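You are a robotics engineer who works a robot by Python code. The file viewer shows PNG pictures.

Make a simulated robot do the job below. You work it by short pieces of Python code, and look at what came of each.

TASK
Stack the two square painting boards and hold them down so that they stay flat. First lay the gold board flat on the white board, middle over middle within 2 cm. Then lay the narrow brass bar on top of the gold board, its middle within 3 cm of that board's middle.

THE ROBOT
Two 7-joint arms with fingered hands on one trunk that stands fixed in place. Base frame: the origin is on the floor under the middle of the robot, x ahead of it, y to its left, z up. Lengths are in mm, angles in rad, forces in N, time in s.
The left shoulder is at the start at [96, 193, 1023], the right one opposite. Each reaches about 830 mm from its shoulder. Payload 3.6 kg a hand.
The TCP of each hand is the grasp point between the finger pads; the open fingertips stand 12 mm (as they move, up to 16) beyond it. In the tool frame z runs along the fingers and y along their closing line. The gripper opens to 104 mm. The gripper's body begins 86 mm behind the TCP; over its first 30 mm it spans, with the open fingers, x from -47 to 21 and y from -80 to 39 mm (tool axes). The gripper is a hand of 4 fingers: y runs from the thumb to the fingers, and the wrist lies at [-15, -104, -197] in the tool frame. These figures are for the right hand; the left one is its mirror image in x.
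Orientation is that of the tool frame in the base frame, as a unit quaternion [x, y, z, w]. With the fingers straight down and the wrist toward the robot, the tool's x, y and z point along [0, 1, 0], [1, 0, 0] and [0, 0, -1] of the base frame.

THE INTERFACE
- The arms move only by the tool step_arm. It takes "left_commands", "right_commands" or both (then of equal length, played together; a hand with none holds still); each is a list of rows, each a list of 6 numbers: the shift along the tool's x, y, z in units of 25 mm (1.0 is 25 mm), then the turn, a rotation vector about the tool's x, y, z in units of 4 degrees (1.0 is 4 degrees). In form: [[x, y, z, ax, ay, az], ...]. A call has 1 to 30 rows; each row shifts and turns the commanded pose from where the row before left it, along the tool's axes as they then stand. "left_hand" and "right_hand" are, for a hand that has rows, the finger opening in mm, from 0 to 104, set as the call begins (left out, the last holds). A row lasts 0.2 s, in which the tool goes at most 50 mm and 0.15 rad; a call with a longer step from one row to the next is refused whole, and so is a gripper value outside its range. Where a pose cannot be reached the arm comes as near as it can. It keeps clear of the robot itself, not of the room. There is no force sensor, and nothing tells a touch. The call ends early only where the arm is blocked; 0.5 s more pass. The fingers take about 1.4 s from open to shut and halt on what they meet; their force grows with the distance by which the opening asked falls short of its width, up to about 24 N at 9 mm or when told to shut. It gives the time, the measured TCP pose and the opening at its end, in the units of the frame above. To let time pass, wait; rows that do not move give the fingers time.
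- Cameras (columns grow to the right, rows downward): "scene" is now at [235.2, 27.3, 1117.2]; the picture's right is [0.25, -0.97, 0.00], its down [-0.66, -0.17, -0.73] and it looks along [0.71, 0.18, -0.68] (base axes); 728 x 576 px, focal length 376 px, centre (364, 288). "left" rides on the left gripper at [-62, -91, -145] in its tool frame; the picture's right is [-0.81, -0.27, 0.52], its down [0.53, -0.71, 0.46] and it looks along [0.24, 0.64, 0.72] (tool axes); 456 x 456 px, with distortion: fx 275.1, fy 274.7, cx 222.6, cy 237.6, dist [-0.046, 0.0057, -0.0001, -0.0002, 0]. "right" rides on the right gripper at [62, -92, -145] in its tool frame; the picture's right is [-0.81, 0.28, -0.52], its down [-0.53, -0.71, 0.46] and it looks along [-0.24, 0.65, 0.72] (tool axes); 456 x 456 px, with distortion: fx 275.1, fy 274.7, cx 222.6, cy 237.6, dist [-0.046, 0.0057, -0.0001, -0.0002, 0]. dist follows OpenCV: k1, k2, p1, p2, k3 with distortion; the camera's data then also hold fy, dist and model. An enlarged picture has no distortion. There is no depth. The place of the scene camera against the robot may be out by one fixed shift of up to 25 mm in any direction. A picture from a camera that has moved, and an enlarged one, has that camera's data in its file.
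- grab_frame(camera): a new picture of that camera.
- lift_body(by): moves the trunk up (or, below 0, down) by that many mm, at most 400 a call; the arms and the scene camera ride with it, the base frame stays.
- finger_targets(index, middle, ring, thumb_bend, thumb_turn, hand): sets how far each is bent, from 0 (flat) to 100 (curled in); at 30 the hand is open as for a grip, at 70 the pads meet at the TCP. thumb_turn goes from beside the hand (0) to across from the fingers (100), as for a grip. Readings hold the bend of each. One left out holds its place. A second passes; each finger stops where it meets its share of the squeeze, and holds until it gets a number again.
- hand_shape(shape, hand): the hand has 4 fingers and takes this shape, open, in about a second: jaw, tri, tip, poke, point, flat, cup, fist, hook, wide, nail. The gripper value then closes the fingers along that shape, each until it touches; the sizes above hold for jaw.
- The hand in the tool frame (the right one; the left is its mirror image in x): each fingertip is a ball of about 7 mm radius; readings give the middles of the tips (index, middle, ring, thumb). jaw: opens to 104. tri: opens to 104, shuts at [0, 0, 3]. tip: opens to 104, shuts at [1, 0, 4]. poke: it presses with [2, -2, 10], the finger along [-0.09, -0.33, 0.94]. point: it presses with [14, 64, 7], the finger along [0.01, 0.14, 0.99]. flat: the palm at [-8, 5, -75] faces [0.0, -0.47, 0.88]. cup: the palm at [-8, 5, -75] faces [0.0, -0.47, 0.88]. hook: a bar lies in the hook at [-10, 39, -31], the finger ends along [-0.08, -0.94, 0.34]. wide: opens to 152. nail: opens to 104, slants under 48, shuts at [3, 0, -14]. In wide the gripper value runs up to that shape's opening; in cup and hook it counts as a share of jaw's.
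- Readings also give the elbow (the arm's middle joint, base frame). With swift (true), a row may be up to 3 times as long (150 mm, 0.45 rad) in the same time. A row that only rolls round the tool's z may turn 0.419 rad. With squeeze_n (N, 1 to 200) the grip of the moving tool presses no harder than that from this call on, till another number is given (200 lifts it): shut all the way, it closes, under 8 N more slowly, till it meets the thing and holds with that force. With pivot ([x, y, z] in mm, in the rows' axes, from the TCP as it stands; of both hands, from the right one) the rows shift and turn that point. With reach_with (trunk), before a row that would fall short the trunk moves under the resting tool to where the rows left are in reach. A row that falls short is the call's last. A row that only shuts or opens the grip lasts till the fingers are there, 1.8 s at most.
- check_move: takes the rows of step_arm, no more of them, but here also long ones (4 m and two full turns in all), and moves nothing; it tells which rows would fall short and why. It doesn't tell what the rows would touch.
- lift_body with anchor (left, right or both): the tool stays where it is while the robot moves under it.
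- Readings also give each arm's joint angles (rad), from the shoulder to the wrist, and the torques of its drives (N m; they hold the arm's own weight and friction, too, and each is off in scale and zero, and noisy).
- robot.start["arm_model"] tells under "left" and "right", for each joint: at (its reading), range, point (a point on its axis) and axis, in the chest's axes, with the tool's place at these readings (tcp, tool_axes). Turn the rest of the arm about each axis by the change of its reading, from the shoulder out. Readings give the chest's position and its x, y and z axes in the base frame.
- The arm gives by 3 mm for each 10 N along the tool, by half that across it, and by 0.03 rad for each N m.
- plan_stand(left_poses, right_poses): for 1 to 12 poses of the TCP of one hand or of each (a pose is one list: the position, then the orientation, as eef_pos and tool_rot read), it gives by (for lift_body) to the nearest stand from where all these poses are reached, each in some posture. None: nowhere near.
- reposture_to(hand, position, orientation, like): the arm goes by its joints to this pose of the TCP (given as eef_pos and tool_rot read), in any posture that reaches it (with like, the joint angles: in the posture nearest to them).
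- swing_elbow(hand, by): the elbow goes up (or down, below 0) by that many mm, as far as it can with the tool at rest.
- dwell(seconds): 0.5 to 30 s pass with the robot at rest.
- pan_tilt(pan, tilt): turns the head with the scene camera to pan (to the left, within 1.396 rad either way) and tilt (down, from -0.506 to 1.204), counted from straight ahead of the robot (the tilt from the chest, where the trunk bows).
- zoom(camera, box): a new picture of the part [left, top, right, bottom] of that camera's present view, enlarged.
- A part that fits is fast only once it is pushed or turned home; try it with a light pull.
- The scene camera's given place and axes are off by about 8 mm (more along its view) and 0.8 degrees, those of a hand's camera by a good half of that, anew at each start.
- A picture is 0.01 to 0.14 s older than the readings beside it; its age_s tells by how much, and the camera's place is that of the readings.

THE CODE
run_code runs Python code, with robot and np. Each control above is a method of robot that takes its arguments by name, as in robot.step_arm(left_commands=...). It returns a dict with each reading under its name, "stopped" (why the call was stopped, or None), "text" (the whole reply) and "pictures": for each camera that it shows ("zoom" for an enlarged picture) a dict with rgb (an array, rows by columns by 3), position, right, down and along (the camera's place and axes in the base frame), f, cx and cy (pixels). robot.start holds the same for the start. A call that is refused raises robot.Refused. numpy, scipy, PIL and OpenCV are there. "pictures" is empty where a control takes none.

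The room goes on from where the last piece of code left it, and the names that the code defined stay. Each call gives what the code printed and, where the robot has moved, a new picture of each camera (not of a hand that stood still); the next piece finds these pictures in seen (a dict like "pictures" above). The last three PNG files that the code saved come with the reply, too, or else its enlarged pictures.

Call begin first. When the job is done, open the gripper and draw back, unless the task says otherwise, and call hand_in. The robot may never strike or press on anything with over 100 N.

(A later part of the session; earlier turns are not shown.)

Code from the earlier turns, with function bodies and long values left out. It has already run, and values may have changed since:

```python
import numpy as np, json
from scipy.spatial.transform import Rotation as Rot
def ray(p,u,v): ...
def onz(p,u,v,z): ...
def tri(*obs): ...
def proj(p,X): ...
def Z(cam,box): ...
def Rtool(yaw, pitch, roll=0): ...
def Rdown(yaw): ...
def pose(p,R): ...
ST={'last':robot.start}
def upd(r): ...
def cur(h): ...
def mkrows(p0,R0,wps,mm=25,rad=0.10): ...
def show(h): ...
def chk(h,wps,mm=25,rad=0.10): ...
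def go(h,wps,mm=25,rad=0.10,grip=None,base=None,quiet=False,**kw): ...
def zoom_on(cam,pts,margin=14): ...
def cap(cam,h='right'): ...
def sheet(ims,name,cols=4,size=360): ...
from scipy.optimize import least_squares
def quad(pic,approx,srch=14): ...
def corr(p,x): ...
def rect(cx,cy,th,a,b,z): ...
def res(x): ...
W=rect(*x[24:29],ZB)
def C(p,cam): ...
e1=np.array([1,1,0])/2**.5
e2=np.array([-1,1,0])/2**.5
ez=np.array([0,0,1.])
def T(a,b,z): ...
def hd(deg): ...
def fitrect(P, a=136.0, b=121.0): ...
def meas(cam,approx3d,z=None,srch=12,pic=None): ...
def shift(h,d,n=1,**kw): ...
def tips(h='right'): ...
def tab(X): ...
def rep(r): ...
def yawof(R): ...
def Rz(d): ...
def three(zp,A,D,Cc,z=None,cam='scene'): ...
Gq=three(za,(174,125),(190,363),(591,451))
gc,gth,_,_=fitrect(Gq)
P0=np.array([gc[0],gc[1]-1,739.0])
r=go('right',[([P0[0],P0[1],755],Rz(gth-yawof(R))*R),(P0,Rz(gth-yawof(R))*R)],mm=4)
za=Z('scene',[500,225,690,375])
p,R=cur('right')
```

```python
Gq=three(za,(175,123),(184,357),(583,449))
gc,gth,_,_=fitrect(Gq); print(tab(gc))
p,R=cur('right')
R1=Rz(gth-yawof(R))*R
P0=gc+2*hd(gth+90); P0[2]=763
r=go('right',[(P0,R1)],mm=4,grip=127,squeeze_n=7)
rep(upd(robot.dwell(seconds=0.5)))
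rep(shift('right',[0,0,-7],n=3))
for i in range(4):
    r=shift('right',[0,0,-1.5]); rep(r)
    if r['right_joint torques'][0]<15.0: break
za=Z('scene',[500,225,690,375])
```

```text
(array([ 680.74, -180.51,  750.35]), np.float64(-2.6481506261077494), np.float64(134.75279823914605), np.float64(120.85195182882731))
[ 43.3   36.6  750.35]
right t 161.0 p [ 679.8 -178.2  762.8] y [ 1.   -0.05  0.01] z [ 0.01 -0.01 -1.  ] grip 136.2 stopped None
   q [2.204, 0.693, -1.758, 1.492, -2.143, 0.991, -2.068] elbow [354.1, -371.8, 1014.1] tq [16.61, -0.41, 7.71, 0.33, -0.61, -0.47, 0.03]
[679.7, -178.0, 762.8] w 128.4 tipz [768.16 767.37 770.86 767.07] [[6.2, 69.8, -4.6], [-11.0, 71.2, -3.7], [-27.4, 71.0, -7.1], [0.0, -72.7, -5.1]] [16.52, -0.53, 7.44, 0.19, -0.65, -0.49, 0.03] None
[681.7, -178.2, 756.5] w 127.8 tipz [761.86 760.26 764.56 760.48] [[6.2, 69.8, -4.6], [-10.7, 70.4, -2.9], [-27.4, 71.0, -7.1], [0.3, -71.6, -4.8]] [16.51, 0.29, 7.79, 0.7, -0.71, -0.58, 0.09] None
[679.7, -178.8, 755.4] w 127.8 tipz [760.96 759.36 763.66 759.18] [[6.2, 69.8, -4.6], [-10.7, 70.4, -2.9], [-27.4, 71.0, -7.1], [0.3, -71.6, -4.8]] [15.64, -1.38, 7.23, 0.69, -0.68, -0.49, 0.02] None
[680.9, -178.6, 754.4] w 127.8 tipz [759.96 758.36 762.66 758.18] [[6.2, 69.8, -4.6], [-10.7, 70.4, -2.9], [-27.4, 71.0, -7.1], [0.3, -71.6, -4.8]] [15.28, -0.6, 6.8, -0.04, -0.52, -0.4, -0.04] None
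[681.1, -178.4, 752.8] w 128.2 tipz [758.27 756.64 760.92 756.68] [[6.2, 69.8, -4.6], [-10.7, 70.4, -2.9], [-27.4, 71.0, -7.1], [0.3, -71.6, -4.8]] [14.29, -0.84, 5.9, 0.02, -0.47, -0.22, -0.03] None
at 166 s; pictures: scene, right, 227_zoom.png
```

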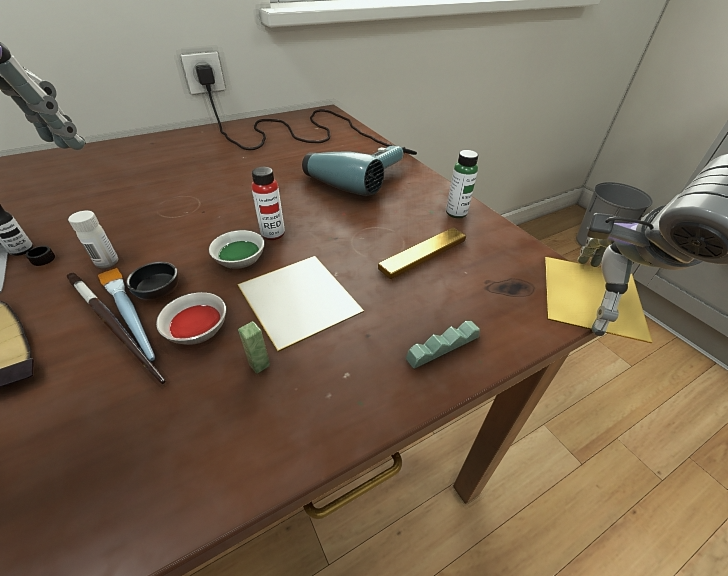

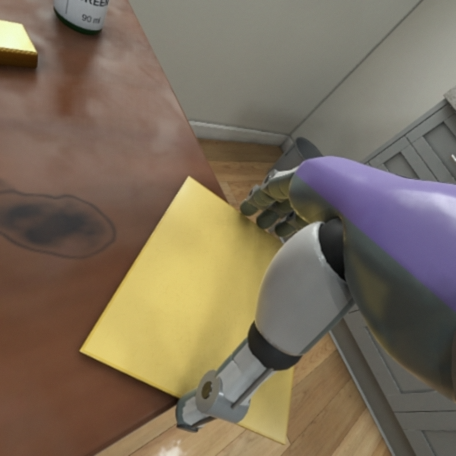

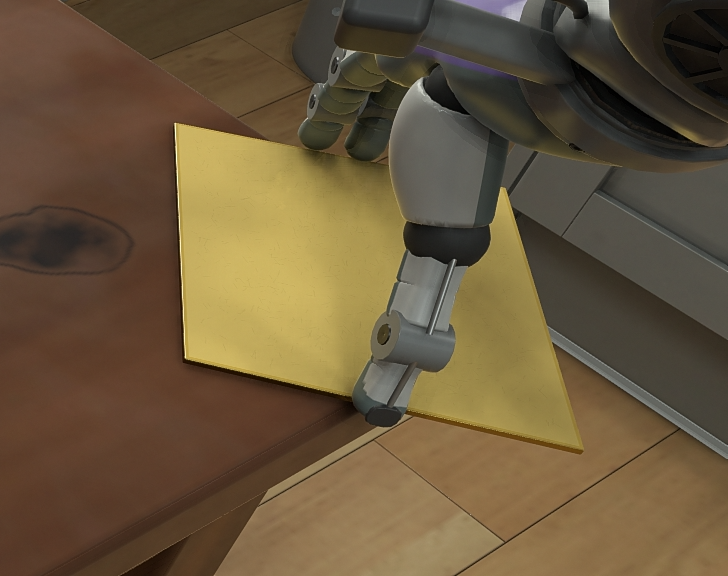

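```python
p,R=cur('right')
r=go('right',[(p+40*e2+2*e1,Rz(20)*R)],mm=2.5,rad=0.02); rep(r)
za=Z('scene',[480,235,670,385])
print(r['text'].split('right joints allow')[1][:50])
```

```text
right t 171.9 p [ 655.4 -148.3  753. ] y [0.96 0.29 0.02] z [ 0.02  0.   -1.  ] grip 127.4 stopped None
   q [2.183, 0.744, -1.759, 1.574, -2.046, 0.822, -2.389] elbow [346.4, -386.5, 1010.1] tq [13.93, -0.88, 6.38, 1.16, 0.12, -0.42, -0.05]
[655.4, -148.3, 753.0] w 127.4 tipz [759.02 757.41 761.7  756.31] [[6.2, 69.8, -4.6], [-10.7, 70.4, -2.9], [-27.4, 71.0, -7.1], [0.3, -71.6, -4.8]] [13.93, -0.88, 6.38, 1.16, 0.12, -0.42, -0.05] None
 a turn about the tool's z of: [2.094, -0.175]
tru
at 173 s; pictures: scene, right, 230_zoom.png
```

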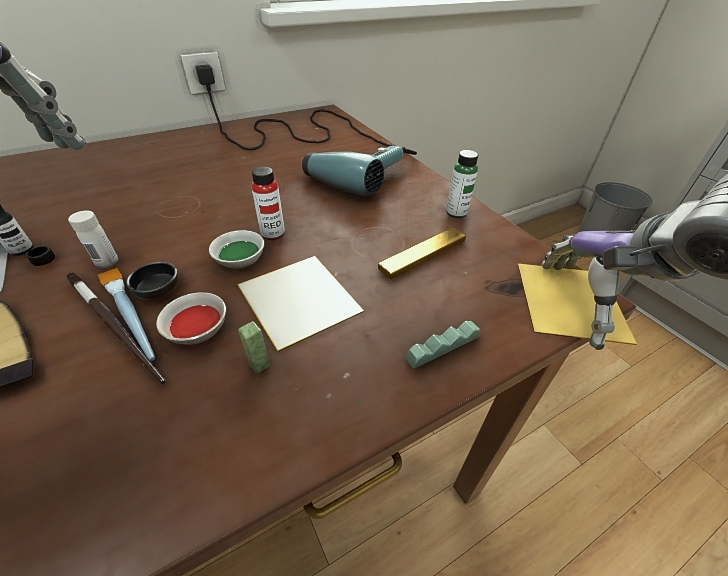

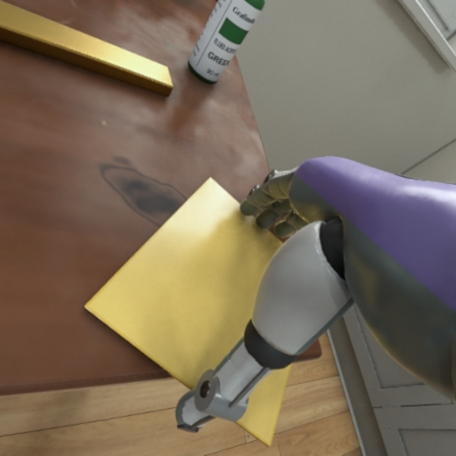

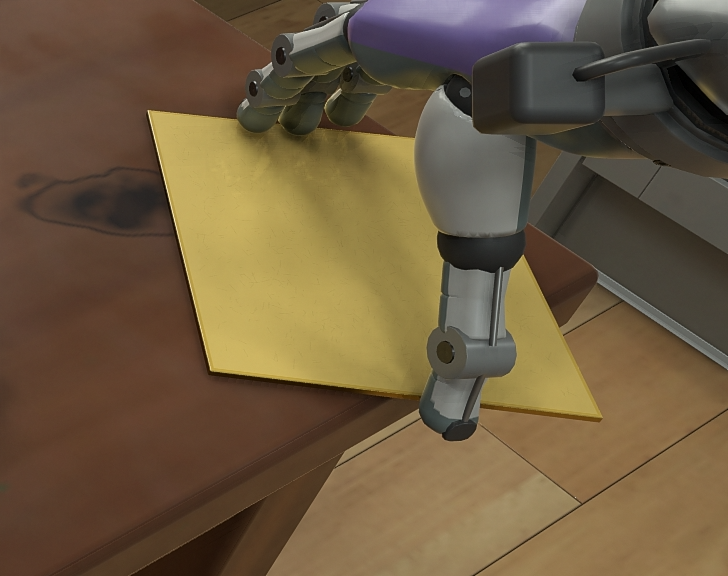

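```python
Gq=three(za,(148,110),(209,371),(602,417))
gc,gth,_,_=fitrect(Gq); print(tab(gc),tab(Gq))
wc=W.mean(0)
for psi in (50,65,80):
    pp=wc-48*hd(psi-10); pp[2]=775
    print(psi,robot.plan_stand(right_poses=[pose(pp,Rtool(psi,a)) for a in (15,30,45)]+[pose(T(-18,60,751),Rtool(psi-30,5))],left_poses=[pose(wc+45*hd(60)+[0,0,14],Rdown(-40))])['text'])
```

```text
(array([ 662.32, -150.89,  750.35]), np.float64(7.178287419935419), np.float64(136.03517255913786), np.float64(121.30714235663618))
[ 51.22  70.56 750.35] [[141.81  76.72 750.35]
 [ 67.79 -19.39 750.35]
 [-39.37  64.4  750.35]
 [ 34.64 160.51 750.35]]
50 by: -100.0
65 by: -100.0
80 by: -100.0
at 176 s; pictures: scene
```

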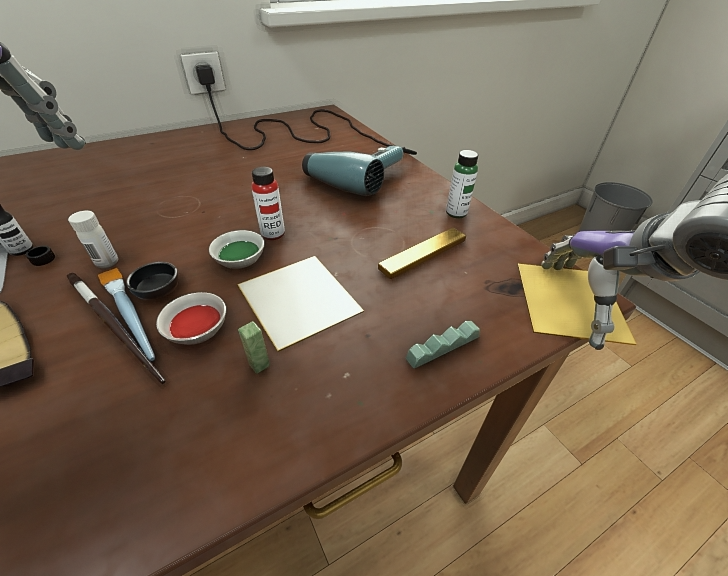

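```python
rep(shift('right',[0,0,10],n=3))
p,R=cur('right')
R1=Rz(gth-7-yawof(R))*R
P0=gc+3*hd(gth+90); P0[2]=p[2]
r=go('right',[(P0,R1)],mm=5,rad=0.06,grip=131)
rep(upd(robot.dwell(seconds=0.5)))
rep(shift('right',[0,0,-6],n=3))
for i in range(5):
    r=shift('right',[0,0,-1.5]); rep(r)
    if r['right_joint torques'][0]<15.0: break
p,R=cur('right')
r=go('right',[(p-10*e1+4*e2,Rz(26)*R)],mm=2.5,rad=0.02); rep(r)
za=Z('scene',[480,235,670,385])
```

```text
[655.5, -148.4, 760.6] w 127.1 tipz [766.   764.71 768.72 764.54] [[6.2, 69.8, -4.6], [-10.9, 70.3, -3.2], [-27.4, 71.0, -7.1], [0.3, -71.6, -4.8]] [16.25, -0.41, 8.03, 0.39, -0.35, -0.47, -0.02] None
right t 180.5 p [ 660.6 -149.1  761.2] y [1.   0.   0.01] z [ 0.01 -0.01 -1.  ] grip 130.9 stopped None
   q [2.204, 0.679, -1.765, 1.581, -2.183, 1.018, -2.012] elbow [354.4, -364.3, 1015.0] tq [15.64, -0.12, 7.16, 0.49, -0.66, -0.49, -0.08]
[660.4, -149.2, 761.2] w 130.9 tipz [767.49 766.98 771.18 766.47] [[5.9, 72.5, -5.5], [-11.5, 71.7, -4.9], [-28.7, 72.6, -9.0], [-0.2, -73.2, -6.1]] [16.27, -0.19, 7.4, 0.73, -0.64, -0.4, 0.02] None
[660.9, -147.9, 756.2] w 130.9 tipz [762.49 761.98 766.18 761.47] [[5.9, 72.5, -5.5], [-11.5, 71.7, -4.9], [-28.7, 72.6, -9.0], [-0.2, -73.2, -6.1]] [15.89, -0.67, 7.35, 0.4, -0.76, -0.47, 0.03] None
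[661.2, -149.1, 754.1] w 130.9 tipz [760.39 759.88 764.08 759.37] [[5.9, 72.5, -5.5], [-11.5, 71.7, -4.9], [-28.7, 72.6, -9.0], [-0.2, -73.2, -6.1]] [15.98, -0.88, 7.61, 0.32, -0.62, -0.51, -0.01] None
[660.4, -148.2, 753.2] w 130.9 tipz [759.49 758.98 763.18 758.47] [[5.9, 72.5, -5.5], [-11.5, 71.7, -4.9], [-28.7, 72.6, -9.0], [-0.2, -73.2, -6.1]] [16.1, -1.09, 7.55, 0.35, -0.59, -0.43, -0.04] None
[660.5, -147.0, 752.0] w 130.9 tipz [758.17 758.19 761.92 757.38] [[5.9, 72.5, -5.5], [-10.8, 72.3, -5.4], [-28.7, 72.6, -9.0], [-0.2, -73.2, -6.1]] [14.98, -0.2, 6.82, 0.32, -0.46, -0.42, -0.04] None
right t 190.4 p [ 650.8 -152.3  751.8] y [0.9  0.44 0.02] z [ 0.02  0.01 -1.  ] grip 130.5 stopped None
   q [2.18, 0.77, -1.766, 1.545, -1.887, 0.738, -2.663] elbow [338.8, -388.9, 1009.1] tq [13.65, -0.69, 6.72, 0.66, -0.17, -0.4, -0.01]
[650.8, -152.3, 751.8] w 130.5 tipz [758.6  756.85 762.2  756.57] [[5.9, 72.5, -5.5], [-11.3, 72.6, -3.7], [-28.7, 72.6, -9.0], [-0.2, -73.2, -6.1]] [13.65, -0.69, 6.72, 0.66, -0.17, -0.4, -0.01] None
at 191 s; pictures: scene, right, 244_zoom.png
```

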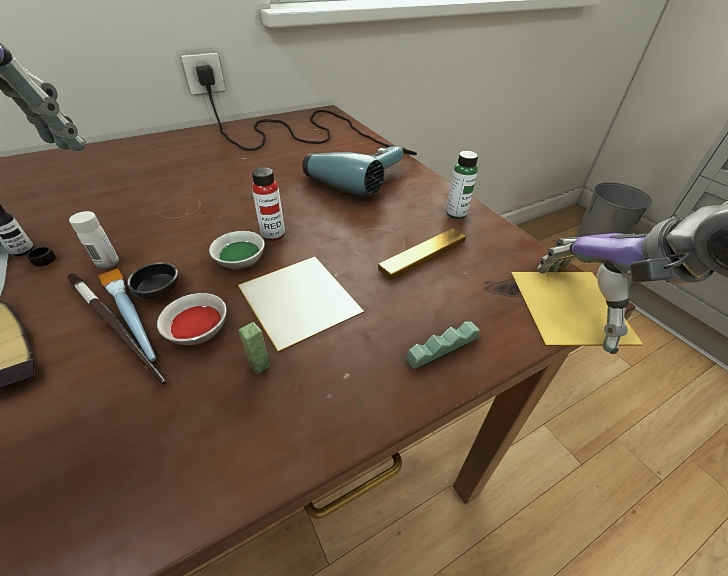

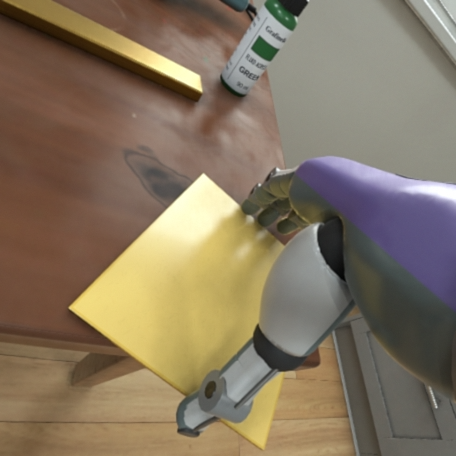

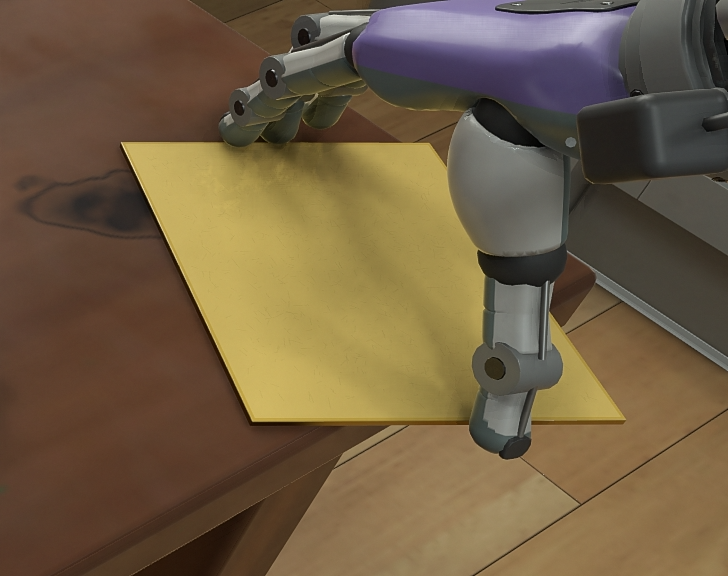

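```python
Gq=three(za,(121,142),(252,421),(625,420))
gc,gth,_,_=fitrect(Gq); print(tab(gc),tab(Gq))
rep(shift('right',[0,0,12],n=5))
rep(shift('right',[0,0,70],n=4))
r=go('right',[([590,-200,880],Rdown(20))],mm=20)
r=upd(robot.hand_shape(shape='jaw',hand='right'))
G=meas('scene',Gq,srch=8); Gr=meas('right',G,srch=8)
print(tab(G),tab(Gr))
```

```text
(array([ 652.25, -149.76,  750.35]), np.float64(16.700523383588777), np.float64(135.83047635766778), np.float64(120.48351315611322))
[ 44.9   78.48 750.35] [[133.41  99.37 750.35]
 [ 76.09  -6.6  750.35]
 [-43.62  57.59 750.35]
 [ 13.71 163.57 750.35]]
[652.5, -151.9, 763.4] w 131.0 tipz [770.09 768.83 773.27 768.09] [[7.3, 73.7, -5.9], [-11.2, 72.9, -4.6], [-28.7, 72.6, -9.0], [0.3, -73.6, -5.5]] [15.64, -0.06, 7.74, 0.07, -0.25, -0.69, -0.06] None
[650.7, -152.6, 832.5] w 131.0 tipz [839.19 837.93 842.37 837.19] [[7.3, 73.7, -5.9], [-11.2, 72.9, -4.6], [-28.7, 72.6, -9.0], [0.3, -73.6, -5.5]] [15.79, -1.76, 8.31, -0.29, -0.25, -0.66, -0.04] None
right t 197.8 p [ 589.7 -199.   880.5] y [0.94 0.34 0.01] z [ 0.01 -0.   -1.  ] grip 131.0 stopped None
   q [2.459, 1.012, -1.702, 1.855, -1.766, 1.045, -2.566] elbow [282.9, -446.3, 1059.6] tq [13.22, -2.06, 7.95, -0.44, -0.36, -0.61, 0.03]
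scene (array([ 651.03, -150.3 ,  750.35]), np.float64(16.717908968983554), np.float64(135.9385513349262), np.float64(120.9948306900634))
right (array([ 652.03, -149.79,  750.35]), np.float64(16.826406323288175), np.float64(136.15438522564187), np.float64(121.0879376622636))
[[132.25 100.15 750.35]
 [ 74.88  -6.42 750.35]
 [-45.12  57.91 750.35]
 [ 12.6  164.21 750.35]] [[133.32  99.81 750.35]
 [ 76.1   -6.96 750.35]
 [-43.73  57.4  750.35]
 [ 13.2  164.21 750.35]]
at 201 s; pictures: scene, right, 251_zoom.png, 253_zoom.png
```

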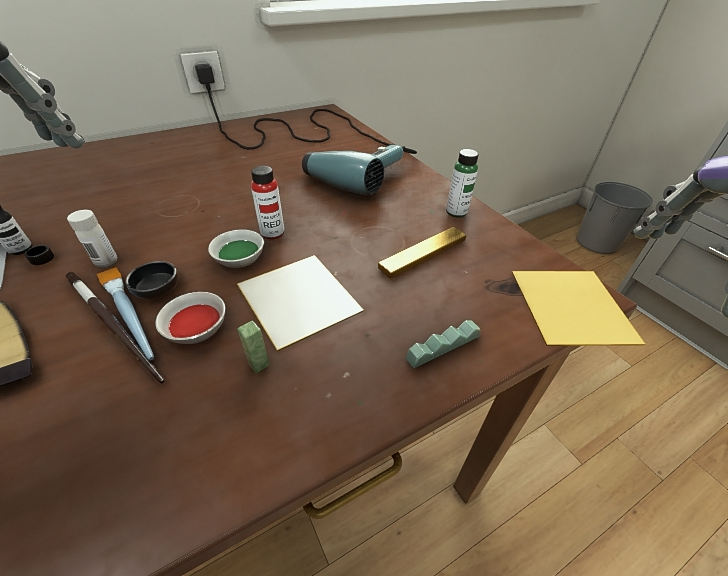

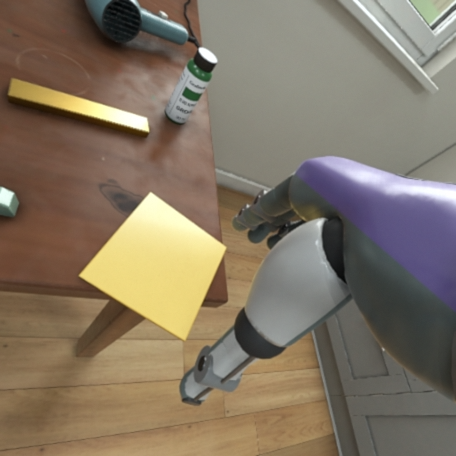

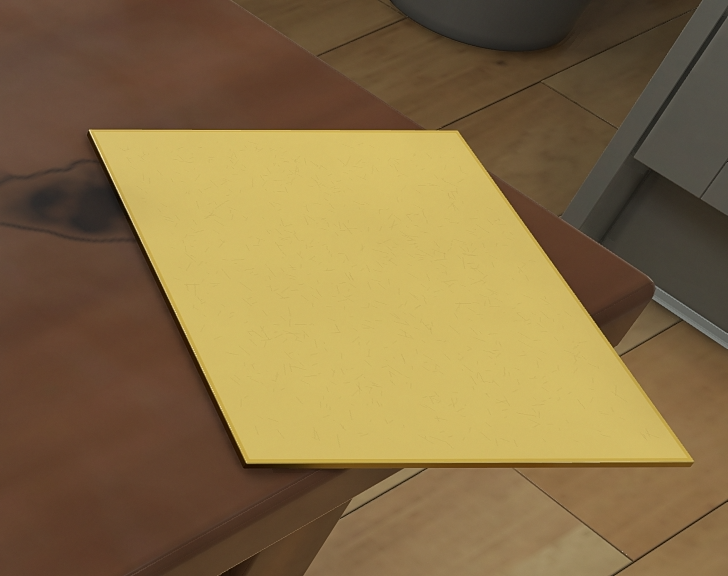

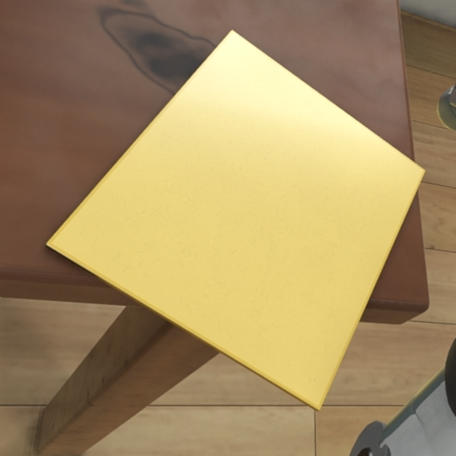

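```python
G=(G+Gr)/2
r=go('right',[([480,-300,960],Rdown(0))],mm=30)
r=go('left',[([450,400,1040],Rdown(0))],mm=30)
r=upd(robot.lift_body(by=-90)); show('right'); show('left'); print(r['chest position'],r['chest axes'],r['head pan, tilt'],r['trunk travel left (down, up)'])
AM=robot.start['arm_model']
def fk(h,q,chest=None):
    m=AM[h]; cp,ca=chest or (ST['last']['chest position'],ST['last']['chest axes']); Cm=np.array(ca).T
    Rm=np.eye(3); t=np.zeros(3); pts=[]
    for i in range(7):
        a=np.array(m['axis'][i]); a=a/np.linalg.norm(a); pt=np.array(m['point'][i]); pts.append(cp+Cm@(Rm@pt+t))
        Ri=Rot.from_rotvec(a*(q[i]-m['at'][i])).as_matrix(); t=t+Rm@(pt-Ri@pt); Rm=Rm@Ri
    return cp+Cm@(Rm@np.array(m['tcp'])+t), Rot.from_matrix(Cm@Rm@np.array(m['tool_axes']).T), np.array(pts)
print(fk('right',r['right_joint angles'])[0], cur('right')[0])
def ik(h,p,R,q0,w=0.02):
    rg_=np.array(AM[h]['range']); mid=rg_.mean(1); half=(rg_[:,1]-rg_[:,0])/2
    def f(q):
        pp,RR,_=fk(h,q); return np.r_[(pp-p)/5,(R.inv()*RR).as_rotvec()*40,((q-mid)/half)**3*0.3,(q-q0)*w]
    s=least_squares(f,np.clip(q0,rg_[:,0]+1e-3,rg_[:,1]-1e-3),bounds=(rg_[:,0],rg_[:,1])); pp,RR,pts=fk(h,s.x)
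    return s.x,np.linalg.norm(pp-p),np.linalg.norm((R.inv()*RR).as_rotvec()),pts
path=[(T(-110,70,830),Rtool(40,0)),(T(-18,70,751),Rtool(40,0)),(T(-18,70,830),Rtool(40,0)),(np.array([550,40,830]),Rtool(60,10)),(np.array([545,150,780]),Rtool(72,15)),(np.array([545,150,768]),Rtool(72,40))]
rng=np.random.default_rng(0); rg_=np.array(AM['right']['range']); sols=[]
for k_ in range(14):
    q,e,a,pts=ik('right',*path[0],rng.uniform(rg_[:,0],rg_[:,1]),w=0.0)
    if e<2 and a<.02 and not any(np.abs(q-s_).max()<.3 for s_ in sols): sols.append(q)
for q in sols:
    print('--')
    for pp,RR in path:
        q,e,a,pts=ik('right',pp,RR,q); print(q,round(e,1),round(a,3),'elbow',pts[3].round(),'wrist',pts[5].round())
```

```text
right t 204.8 p [ 479.4 -301.   960.6] y [ 1. -0. -0.] z [-0. -0. -1.] grip 99.0 stopped None
   q [2.564, 1.4, -1.48, 2.173, -1.726, 1.44, -2.36] elbow [171.6, -496.6, 1056.6] tq [8.64, -4.3, 6.38, -1.03, -0.52, -0.54, 0.03]
left t 206.1 p [ 451.4  399.4 1038.8] y [ 1.   -0.01  0.  ] z [ 0. -0. -1.] grip 96.0 stopped None
   q [0.956, 1.813, 0.206, 1.904, 1.751, -1.372, 0.375] elbow [97.9, 492.4, 1111.4] tq [6.64, 11.21, 7.0, -2.29, -0.32, 0.74, 0.12]
right t 208.1 p [ 479.8 -299.7  871.4] y [1. 0. 0.] z [ 0. -0. -1.] grip 99.0 stopped None
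   q [1.88, 1.367, -0.593, 2.239, -1.758, 1.625, -2.372] elbow [200.8, -497.3, 923.8] tq [7.14, 3.84, 6.31, -0.94, -0.64, -0.71, 0.04]
left t 208.1 p [450.8 399.5 949.7] y [ 1.   -0.01  0.  ] z [-0. -0. -1.] grip 96.0 stopped None
   q [1.162, 1.665, 0.246, 1.955, 1.676, -1.573, 0.403] elbow [128.9, 504.3, 979.0] tq [5.15, 10.84, 6.03, -1.47, -0.37, 0.82, 0.1]
[103.0, -0.0, 948.8] [[0.7504, 0.0, -0.6609], [0.0, 1.0, 0.0], [0.6609, 0.0, 0.7504]] [0.253, 0.754] [-164.0, 372.0]
[ 479.82 -300.63  873.39] [ 479.8 -299.7  871.4]
--
[ 0.2   1.45  0.58  2.18 -1.45  0.77 -0.22] 0.0 0.0 elbow [ 128. -504.  904.] wrist [ 388. -381.  934.]
[-0.35  1.95  0.69  2.03 -1.86  0.21  0.31] 0.0 0.0 elbow [ 246. -475.  980.] wrist [ 453. -315.  855.]
[-0.08  1.93  0.66  2.07 -1.49  0.38  0.07] 0.0 0.0 elbow [ 225. -478. 1007.] wrist [ 453. -315.  934.]
[-0.5   2.43  1.27  2.12 -1.7   0.68  0.49] 0.0 0.0 elbow [ 359. -376. 1015.] wrist [ 449. -105.  967.]
[-0.92  2.57  1.57  1.99 -1.77  0.78  0.19] 40.1 0.129 elbow [ 395. -338.  916.] wrist [469. -58. 911.]
[-0.84  2.57  1.57  1.98 -1.63  1.03  0.14] 75.9 0.324 elbow [ 396. -338.  937.] wrist [472. -59. 938.]
--
[ 0.78  1.93 -0.29  2.18  2.26 -0.3   2.53] 0.0 0.0 elbow [ 140. -488. 1039.] wrist [ 388. -381.  934.]
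[ 1.02  0.42  0.14  2.03  0.97 -1.51  2.73] 0.0 0.0 elbow [ 228. -324.  673.] wrist [ 453. -316.  855.]
[ 1.21  0.57  0.06  2.07  1.1  -1.58  2.94] 0.0 0.0 elbow [ 266. -364.  719.] wrist [ 453. -316.  934.]
[ 1.41 -0.   -0.31  2.12  0.76 -2.01  3.  ] 0.0 0.0 elbow [ 337. -184.  712.] wrist [ 449. -105.  967.]
[ 1.53  0.   -0.66  1.84  0.84 -1.74  3.  ] 0.0 0.0 elbow [ 359. -176.  736.] wrist [480.  -1. 932.]
[ 1.78 -0.12 -0.78  1.51  0.87 -2.01  3.  ] 8.0 0.051 elbow [ 396. -135.  803.] wrist [514.  70. 969.]
--
[ 1.18  1.7  -0.54  2.18 -1.28  0.53 -0.3 ] 0.0 0.0 elbow [ 129. -504.  970.] wrist [ 388. -381.  934.]
[ 1.48  1.24 -0.9   2.03 -1.84  0.66  0.01] 0.0 0.0 elbow [ 215. -481.  860.] wrist [ 453. -315.  855.]
[ 1.7   1.27 -0.89  2.07 -1.7   0.82  0.05] 0.0 0.0 elbow [ 223. -484.  887.] wrist [ 453. -315.  934.]
[ 2.07  0.7  -1.2   2.12 -1.86  1.14  0.36] 0.0 0.0 elbow [ 370. -372.  888.] wrist [ 449. -105.  967.]
[ 2.1   0.37 -1.36  1.84 -1.84  1.1   0.2 ] 0.0 0.0 elbow [ 415. -279.  883.] wrist [480.  -1. 932.]
[ 2.34  0.13 -1.51  1.54 -1.56  1.42  0.16] 0.0 0.0 elbow [ 431. -204.  953.] wrist [505.  75. 975.]
--
[ 2.84 -0.27  2.1   2.18  1.88  1.73 -2.51] 0.0 0.0 elbow [ 388. -132. 1083.] wrist [ 388. -381.  934.]
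[ 2.75 -0.34  2.39  2.03  2.14  1.47 -2.48] 0.0 0.0 elbow [ 397. -108. 1050.] wrist [ 453. -316.  855.]
[ 2.93 -0.4   2.31  2.07  2.    1.5  -2.32] 0.0 0.0 elbow [ 368.  -90. 1095.] wrist [ 453. -316.  934.]
[ 2.96 -0.4   2.57  1.73  1.59  1.61 -2.26] 93.4 0.372 elbow [ 363.  -85. 1098.] wrist [ 549. -237.  936.]
[ 2.34 -0.4   2.57  0.03  1.18  1.67 -1.04] 88.9 0.497 elbow [412. -85. 926.] wrist [673.  37. 955.]
[ 2.37 -0.4   2.57  0.03  1.01  1.81 -0.93] 80.1 0.416 elbow [412. -85. 934.] wrist [672.  37. 970.]
at 208 s; pictures: scene, right, left
```

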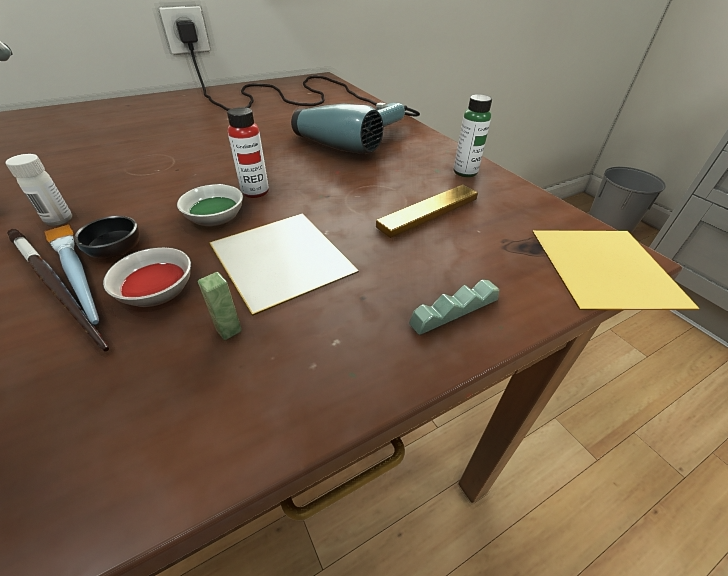

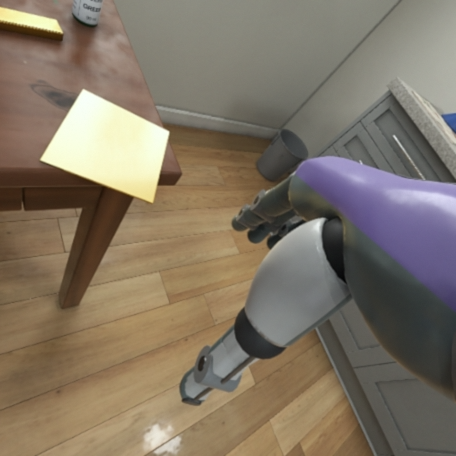

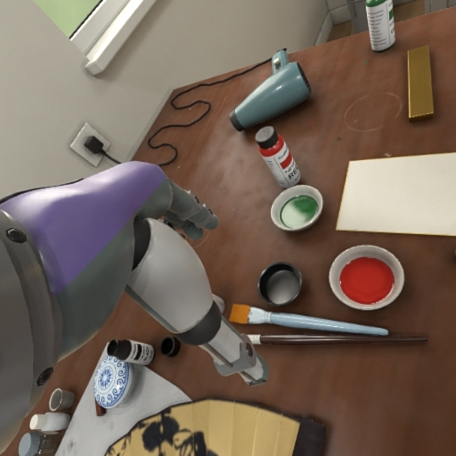

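```python
q0=np.array(ST['last']['right_joint angles'])
pT,RT=T(-110,50,870),Rtool(40,0)
q1,e,a,pts=ik('right',pT,RT,np.array([1.7,1.3,-0.8,2.18,-1.6,0.8,-0.1]),w=0.3); print(q1,e,a)
zs=[]
for s_ in np.linspace(0,1,9):
    pp,RR,_=fk('right',q0+(q1-q0)*s_); zs.append(min((pp+RR.apply(t))[2] for t in ([0,70,10],[0,-70,10],[-47,74,0]))); print(tab(pp).round(),round(zs[-1]))
if min(zs)>790:
    r=upd(robot.reposture_to(hand='right',position=[float(v) for v in pT],orientation=[float(v) for v in RT.as_quat()],like=[float(v) for v in q1])); show('right')
```

```text
[ 1.68  1.61 -0.84  2.1  -1.25  0.76 -0.3 ] 0.009474322477496374 6.0121456217866025e-05
[-184.   94.  873.] 863
[-165.  104.  866.] 851
[-148.  111.  863.] 830
[-133.  114.  863.] 812
[-120.  112.  865.] 798
[-111.  103.  869.] 789
[-106.   89.  871.] 786
[-106.   71.  872.] 789
[-110.   50.  870.] 796
at 208 s; pictures: none, as the robot has not moved
```

```python
r=shift('right',[0,0,30],n=2)
pT=T(-110,50,900)
q1,e,a,pts=ik('right',pT,RT,np.array([1.7,1.3,-0.8,2.18,-1.6,0.8,-0.1]),w=0.3)
r=upd(robot.reposture_to(hand='right',position=[float(v) for v in pT],orientation=[float(v) for v in RT.as_quat()],like=[float(v) for v in q1])); show('right')
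r=go('right',[(T(-75,70,800),RT),(T(-70,70,752),RT)],mm=15,grip=40); rep(r)
```

```text
right t 214.5 p [ 562.7 -279.   899.3] y [ 0.  0. -1.] z [0.76 0.65 0.  ] grip 99.0 stopped None
   q [1.705, 1.592, -0.745, 2.073, -1.232, 0.867, -0.264] elbow [142.4, -506.6, 942.7] tq [6.41, 6.16, 7.85, -0.3, -0.03, -1.01, 0.0]
right t 217.7 p [ 576.1 -237.2  752.2] y [ 0.  0. -1.] z [0.77 0.64 0.  ] grip 40.9 stopped None
   q [1.438, 1.461, -0.93, 2.122, -1.674, 0.508, -0.099] elbow [171.8, -499.3, 903.7] tq [8.17, 7.41, 7.48, 1.72, -0.22, -0.88, 0.02]
[576.1, -237.2, 752.2] w 40.9 tipz [724.91 725.41 724.4  780.01] [[6.4, 27.3, 3.8], [-10.8, 26.8, 3.8], [-26.7, 27.8, -0.3], [0.2, -27.8, 2.9]] [8.17, 7.41, 7.48, 1.72, -0.22, -0.88, 0.02] None
at 218 s; pictures: scene, right
```

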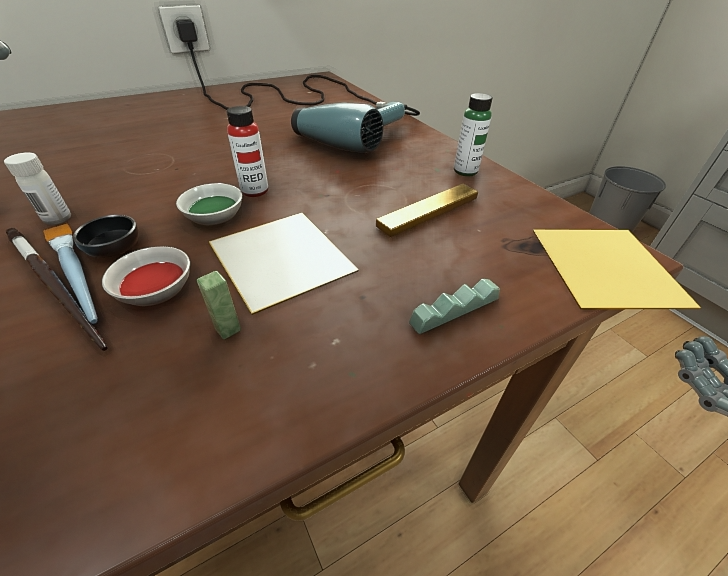

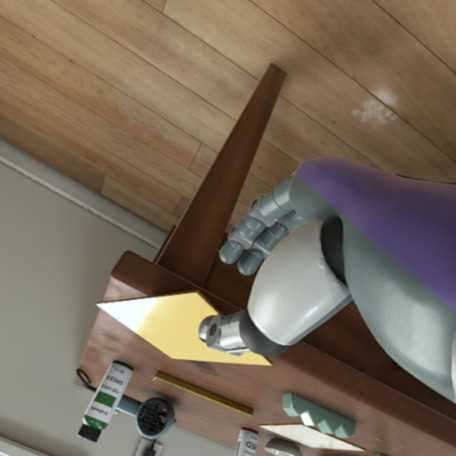

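```python
r=upd(robot.pan_tilt(pan=-0.25,tilt=0.70))
f=C(robot.grab_frame(camera='right')['pictures']['right'],'right')
print([proj(f,X).round() for X in G])
zb=Z('right',[90,230,290,400])
r=go('right',[(T(-30,69,751.5),RT)],mm=6,grip=34); rep(r); print(tab(tips()))
f=C(robot.grab_frame(camera='scene')['pictures']['scene'],'scene'); u=proj(f,cur('right')[0])
za=Z('scene',[u[0]-110,u[1]-100,u[0]+110,u[1]+74])
zb2=Z('right',[120,200,320,400])
```

```text
[array([174., 357.]), array([ 98., 302.]), array([199., 290.]), array([274., 364.])]
right t 224.1 p [ 607.4 -209.4  750.2] y [-0.01 -0.01 -1.  ] z [ 0.77  0.64 -0.01] grip 35.6 stopped None
   q [1.611, 1.316, -1.038, 2.061, -1.791, 0.609, 0.017] elbow [209.9, -486.2, 874.8] tq [9.74, 6.14, 7.73, 2.01, -0.32, -0.89, -0.03]
[607.4, -209.4, 750.2] w 35.6 tipz [725.36 726.07 725.6  774.78] [[5.2, 24.8, 3.8], [-10.9, 24.1, 4.0], [-26.6, 24.6, 0.3], [0.1, -24.6, 2.5]] [9.74, 6.14, 7.73, 2.01, -0.32, -0.89, -0.03] None
[[-25.92  62.52 725.36]
 [-24.23  78.53 726.07]
 [-26.47  94.51 725.6 ]
 [-26.28  67.67 774.78]]
at 226 s; pictures: scene, right, 265_zoom.png, 268_zoom.png, 269_zoom.png
```

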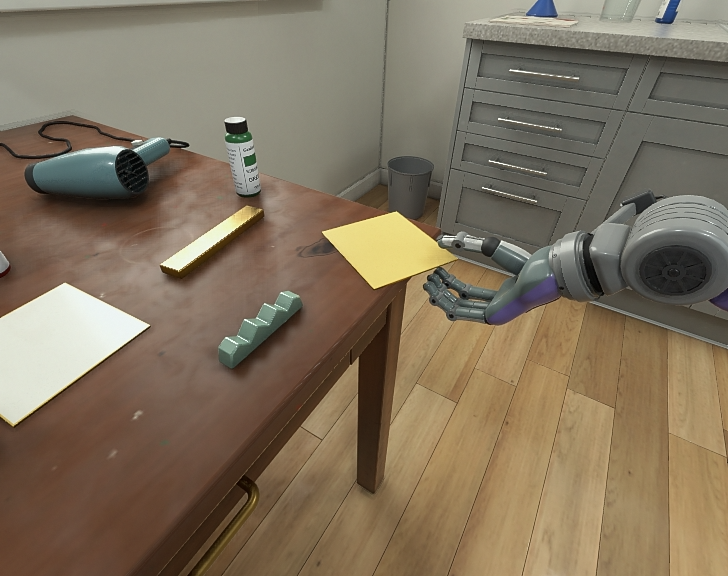

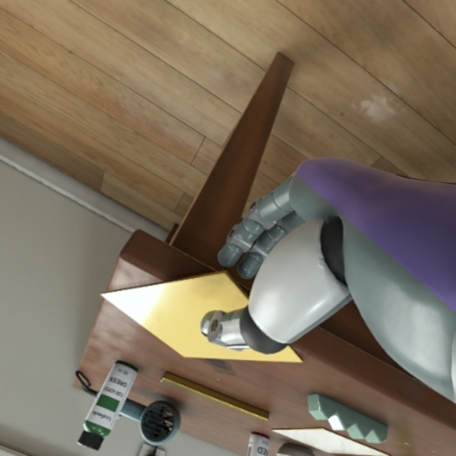

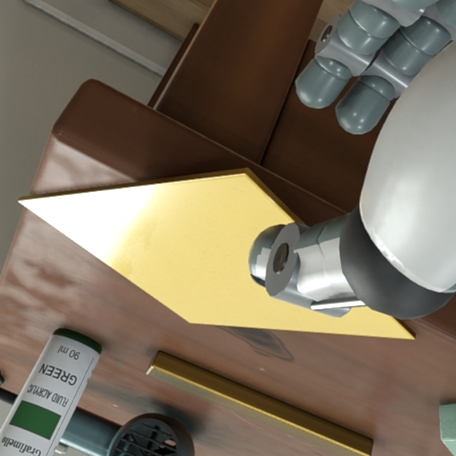

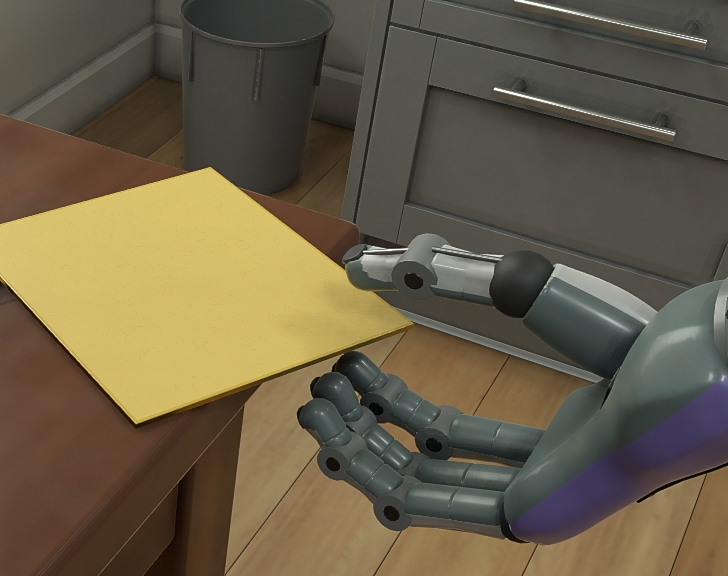

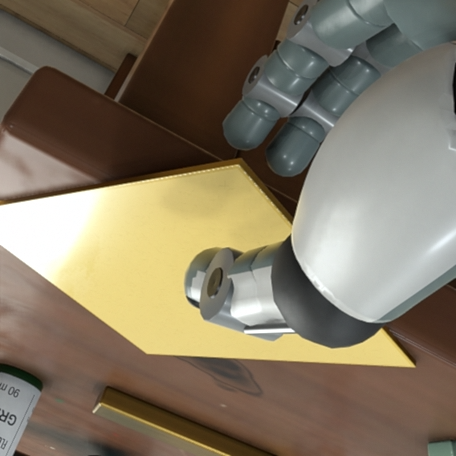

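```python
print(tri((C(zb,'right'),247,171),(C(za,'scene'),413,323)), G[2])
rep(shift('right',12*e1+1.5*e2+1.2*ez,n=4,right_hand=22)); print(tab(tips()))
rep(shift('right',[0,0,0],n=3,right_hand=0,squeeze_n=18)); print(tab(tips()))
za=Z('scene',[u[0]-140,u[1]-100,u[0]+80,u[1]+74])
zb2=Z('right',[120,200,320,400])
```

```text
(array([ 605.1 , -227.44,  752.11]), [0.9, 0.9]) [ 603.82 -227.64  750.35]
[613.1, -200.2, 752.2] w 24.4 tipz [735.26 733.77 734.01 768.48] [[6.9, 16.9, 3.8], [-10.9, 18.4, 3.6], [-26.7, 18.2, -0.7], [-0.3, -16.3, 1.7]] [9.57, 6.36, 7.33, 2.2, -0.24, -1.07, -0.05] None
[[-15.47  63.3  735.26]
 [-14.04  81.04 733.77]
 [-16.86  97.17 734.01]
 [-16.58  70.62 768.48]]
[613.1, -200.4, 752.5] w 0.0 tipz [747.77 747.57 748.49 759.39] [[4.5, 4.7, 3.7], [-9.9, 4.9, 3.3], [-27.1, 4.0, -0.1], [0.6, -6.9, 1.6]] [8.95, 5.5, 7.34, 1.94, -0.21, -0.79, 0.01] None
[[-15.36  65.54 747.77]
 [-14.45  79.92 747.57]
 [-16.27  97.36 748.49]
 [-17.01  69.61 759.39]]
at 232 s; pictures: scene, right, 273_zoom.png, 274_zoom.png
```

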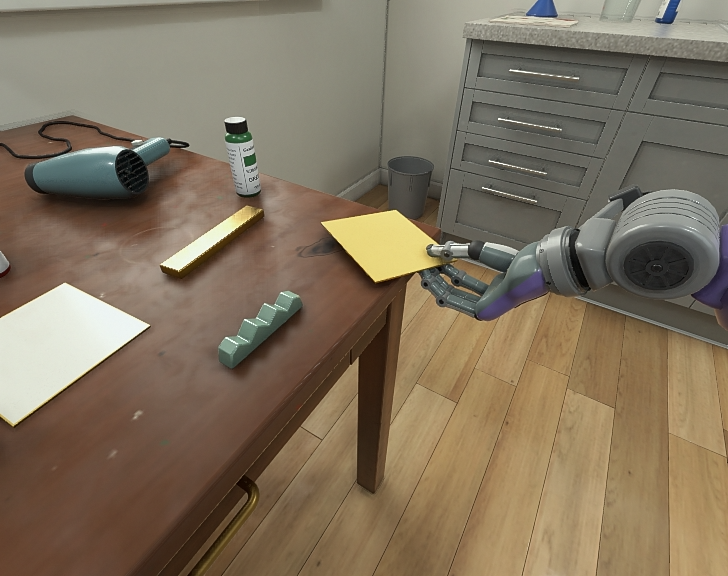

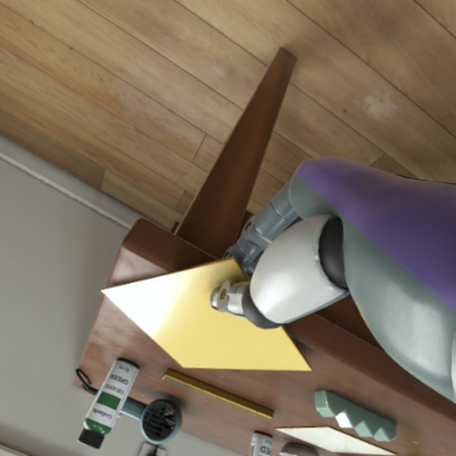

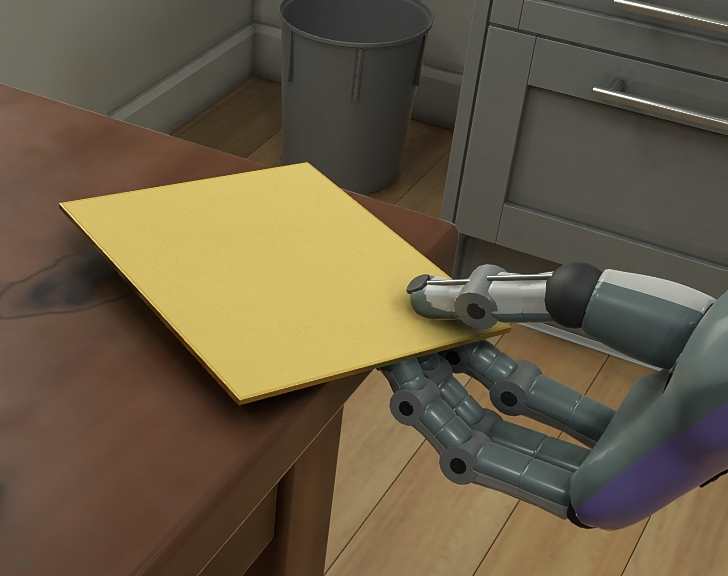

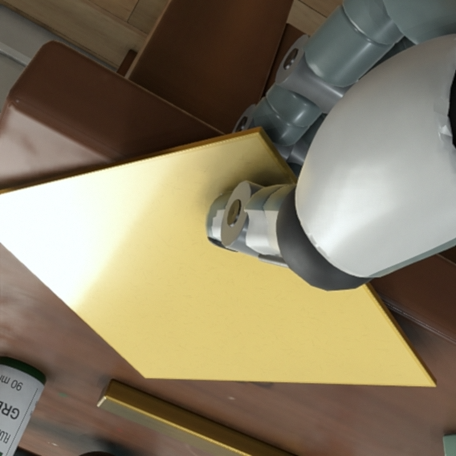

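```python
rep(shift('right',[0,0,20],n=6))
rep(shift('right',[0,0,40],n=6))
zb1=Z('right',[85,220,335,420])
rep(upd(robot.dwell(seconds=4)))
zb2=Z('right',[85,220,335,420])
za=Z('scene',[290,150,510,324])
```

```text
[613.3, -200.9, 772.3] w 0.0 tipz [767.96 767.28 768.52 779.98] [[7.6, 4.3, 4.0], [-12.0, 5.0, 4.0], [-27.2, 3.8, 0.3], [0.4, -7.7, 1.9]] [10.12, 5.21, 7.7, 1.88, -0.15, -0.94, -0.07] None
[613.6, -201.9, 811.8] w 0.0 tipz [805.56 806.98 809.31 817.88] [[5.1, 6.2, 4.4], [-11.2, 4.8, 2.9], [-27.5, 2.5, -0.6], [0.0, -6.1, 1.8]] [10.28, 4.12, 7.35, 1.79, -0.15, -0.89, -0.07] None
[613.6, -201.8, 811.6] w 0.0 tipz [805.35 806.18 809.15 817.68] [[5.1, 6.2, 4.4], [-10.8, 5.4, 4.1], [-27.5, 2.5, -0.6], [0.0, -6.1, 1.8]] [9.8, 5.3, 8.01, 1.45, -0.21, -0.95, -0.06] None
at 244 s; pictures: scene, right, 278_zoom.png, 280_zoom.png, 281_zoom.png
```

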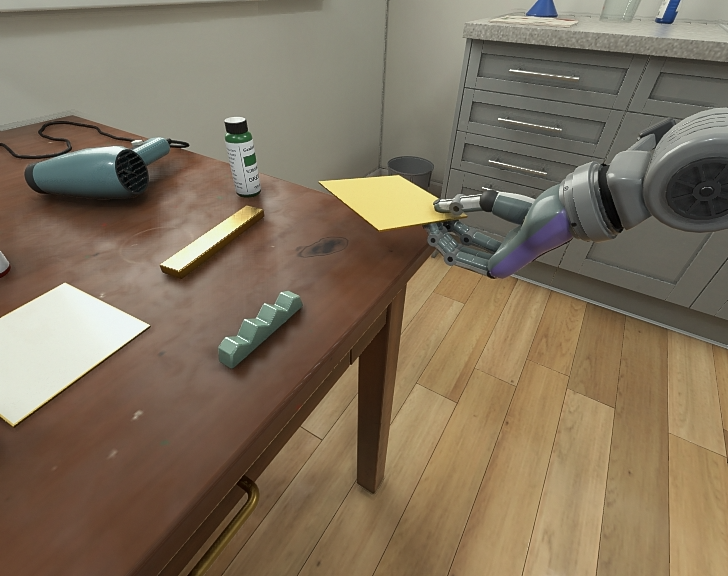

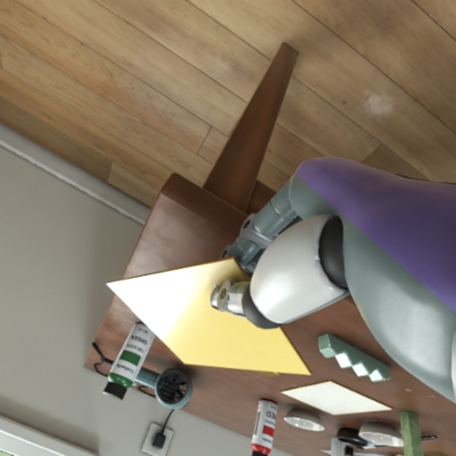

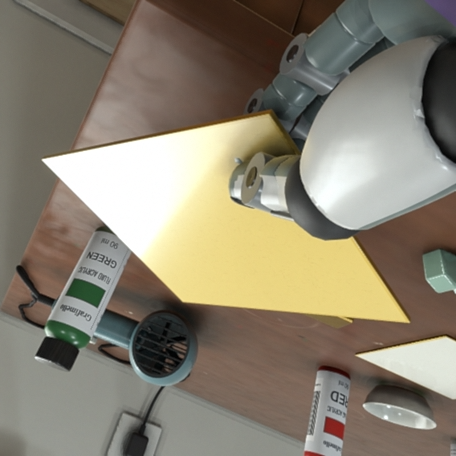

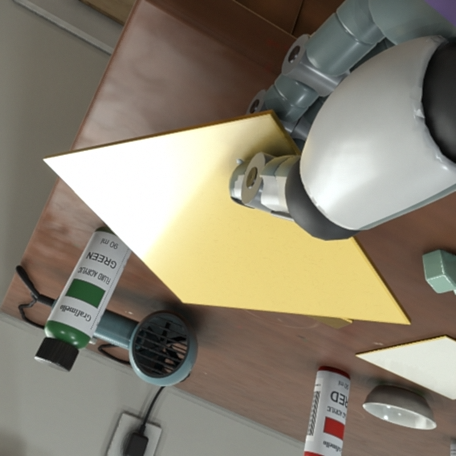

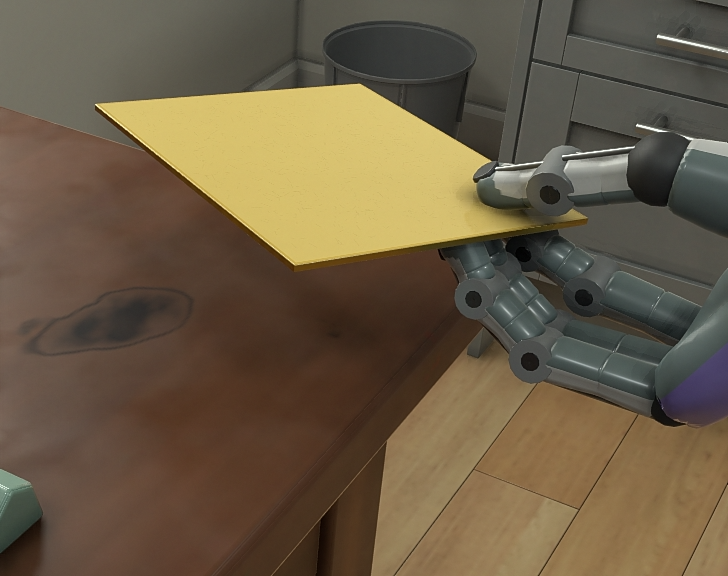

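```python
BL=rect(0,0,0,136,121,0)
def pnp(obs,c0,th0):
    def f(x):
        X=Rot.from_rotvec(x[3:]).apply(BL)+x[:3]; r=[]
        for pc,cs in obs:
            for Xi,uv in zip(X,cs):
                if uv is not None: r+=list((proj(pc,Xi)-uv)/pc['f']*np.linalg.norm(Xi-pc['position']))
        return np.array(r)
    s=least_squares(f,np.r_[c0,0,0,np.radians(th0)]); return s.x[:3],Rot.from_rotvec(s.x[3:]),np.abs(s.fun).max()
o_r=(C(zb2,'right'),[(186,303),(43,158),(271,114),(411,324)]); o_s=(C(za,'scene'),[(95,104),(360,84),(587,219),(294,265)])
p,R=cur('right')
for ob in ([o_r],[o_s],[o_r,o_s]):
    bc,bR,e=pnp(ob,[651,-150,815],17); print(bc,bR.as_euler('ZYX',degrees=True),round(e,1),R.inv().apply(bR.apply(BL)+bc-p).round(1).tolist())
B_t=R.inv().apply(bc-p); B_R=R.inv()*bR
def onplane(pc,uv,p0,n):
    o,d=ray(pc,*uv); return o+d*((p0-o)@n)/(d@n)
xa=R.apply([1,0,0])
for nm,uv,xx in [('ringDIP',(472,299),-34),('ringPIP',(530,361),-33),('ringMCP',(668,408),-32),('backlow',(700,427),-30),('idxPIP',(583,298),-2),('idxDIP',(522,255),-2),('thIP',(549,194),-9)]:
    print(nm,R.inv().apply(onplane(o_s[0],uv,p+xx*xa,xa)-p))
print('mm/px',np.linalg.norm(p-o_s[0]['position'])/za['f'])
```

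```text
[ 651.43 -150.    815.47] [17.82  1.46  7.63] 0.8 [[-45.8, -11.6, 147.8], [65.3, 4.8, 102.7], [14.5, 2.6, -23.4], [-96.6, -13.7, 21.6]]
[ 655.51 -152.    816.12] [17.49  1.39  8.  ] 0.1 [[-41.1, -12.7, 149.8], [69.7, 4.4, 104.1], [18.1, 2.4, -21.7], [-92.6, -14.7, 23.9]]
[ 651.61 -150.94  816.75] [17.74  1.53  7.76] 2.0 [[-44.8, -12.9, 147.3], [66.2, 3.7, 102.1], [15.2, 1.4, -23.9], [-95.8, -15.2, 21.3]]
ringDIP [-34.    14.15  -7.44]
ringPIP [-33.    29.5  -30.62]
ringMCP [-32.    27.76 -77.16]
backlow [-30.    31.49 -87.59]
idxPIP [ -2.    19.81 -32.98]
idxDIP [-2.   11.92 -8.81]
thIP [ -9.   -16.73 -17.2 ]
mm/px 0.3540797980182518
at 244 s; pictures: none, as the robot has not moved
```

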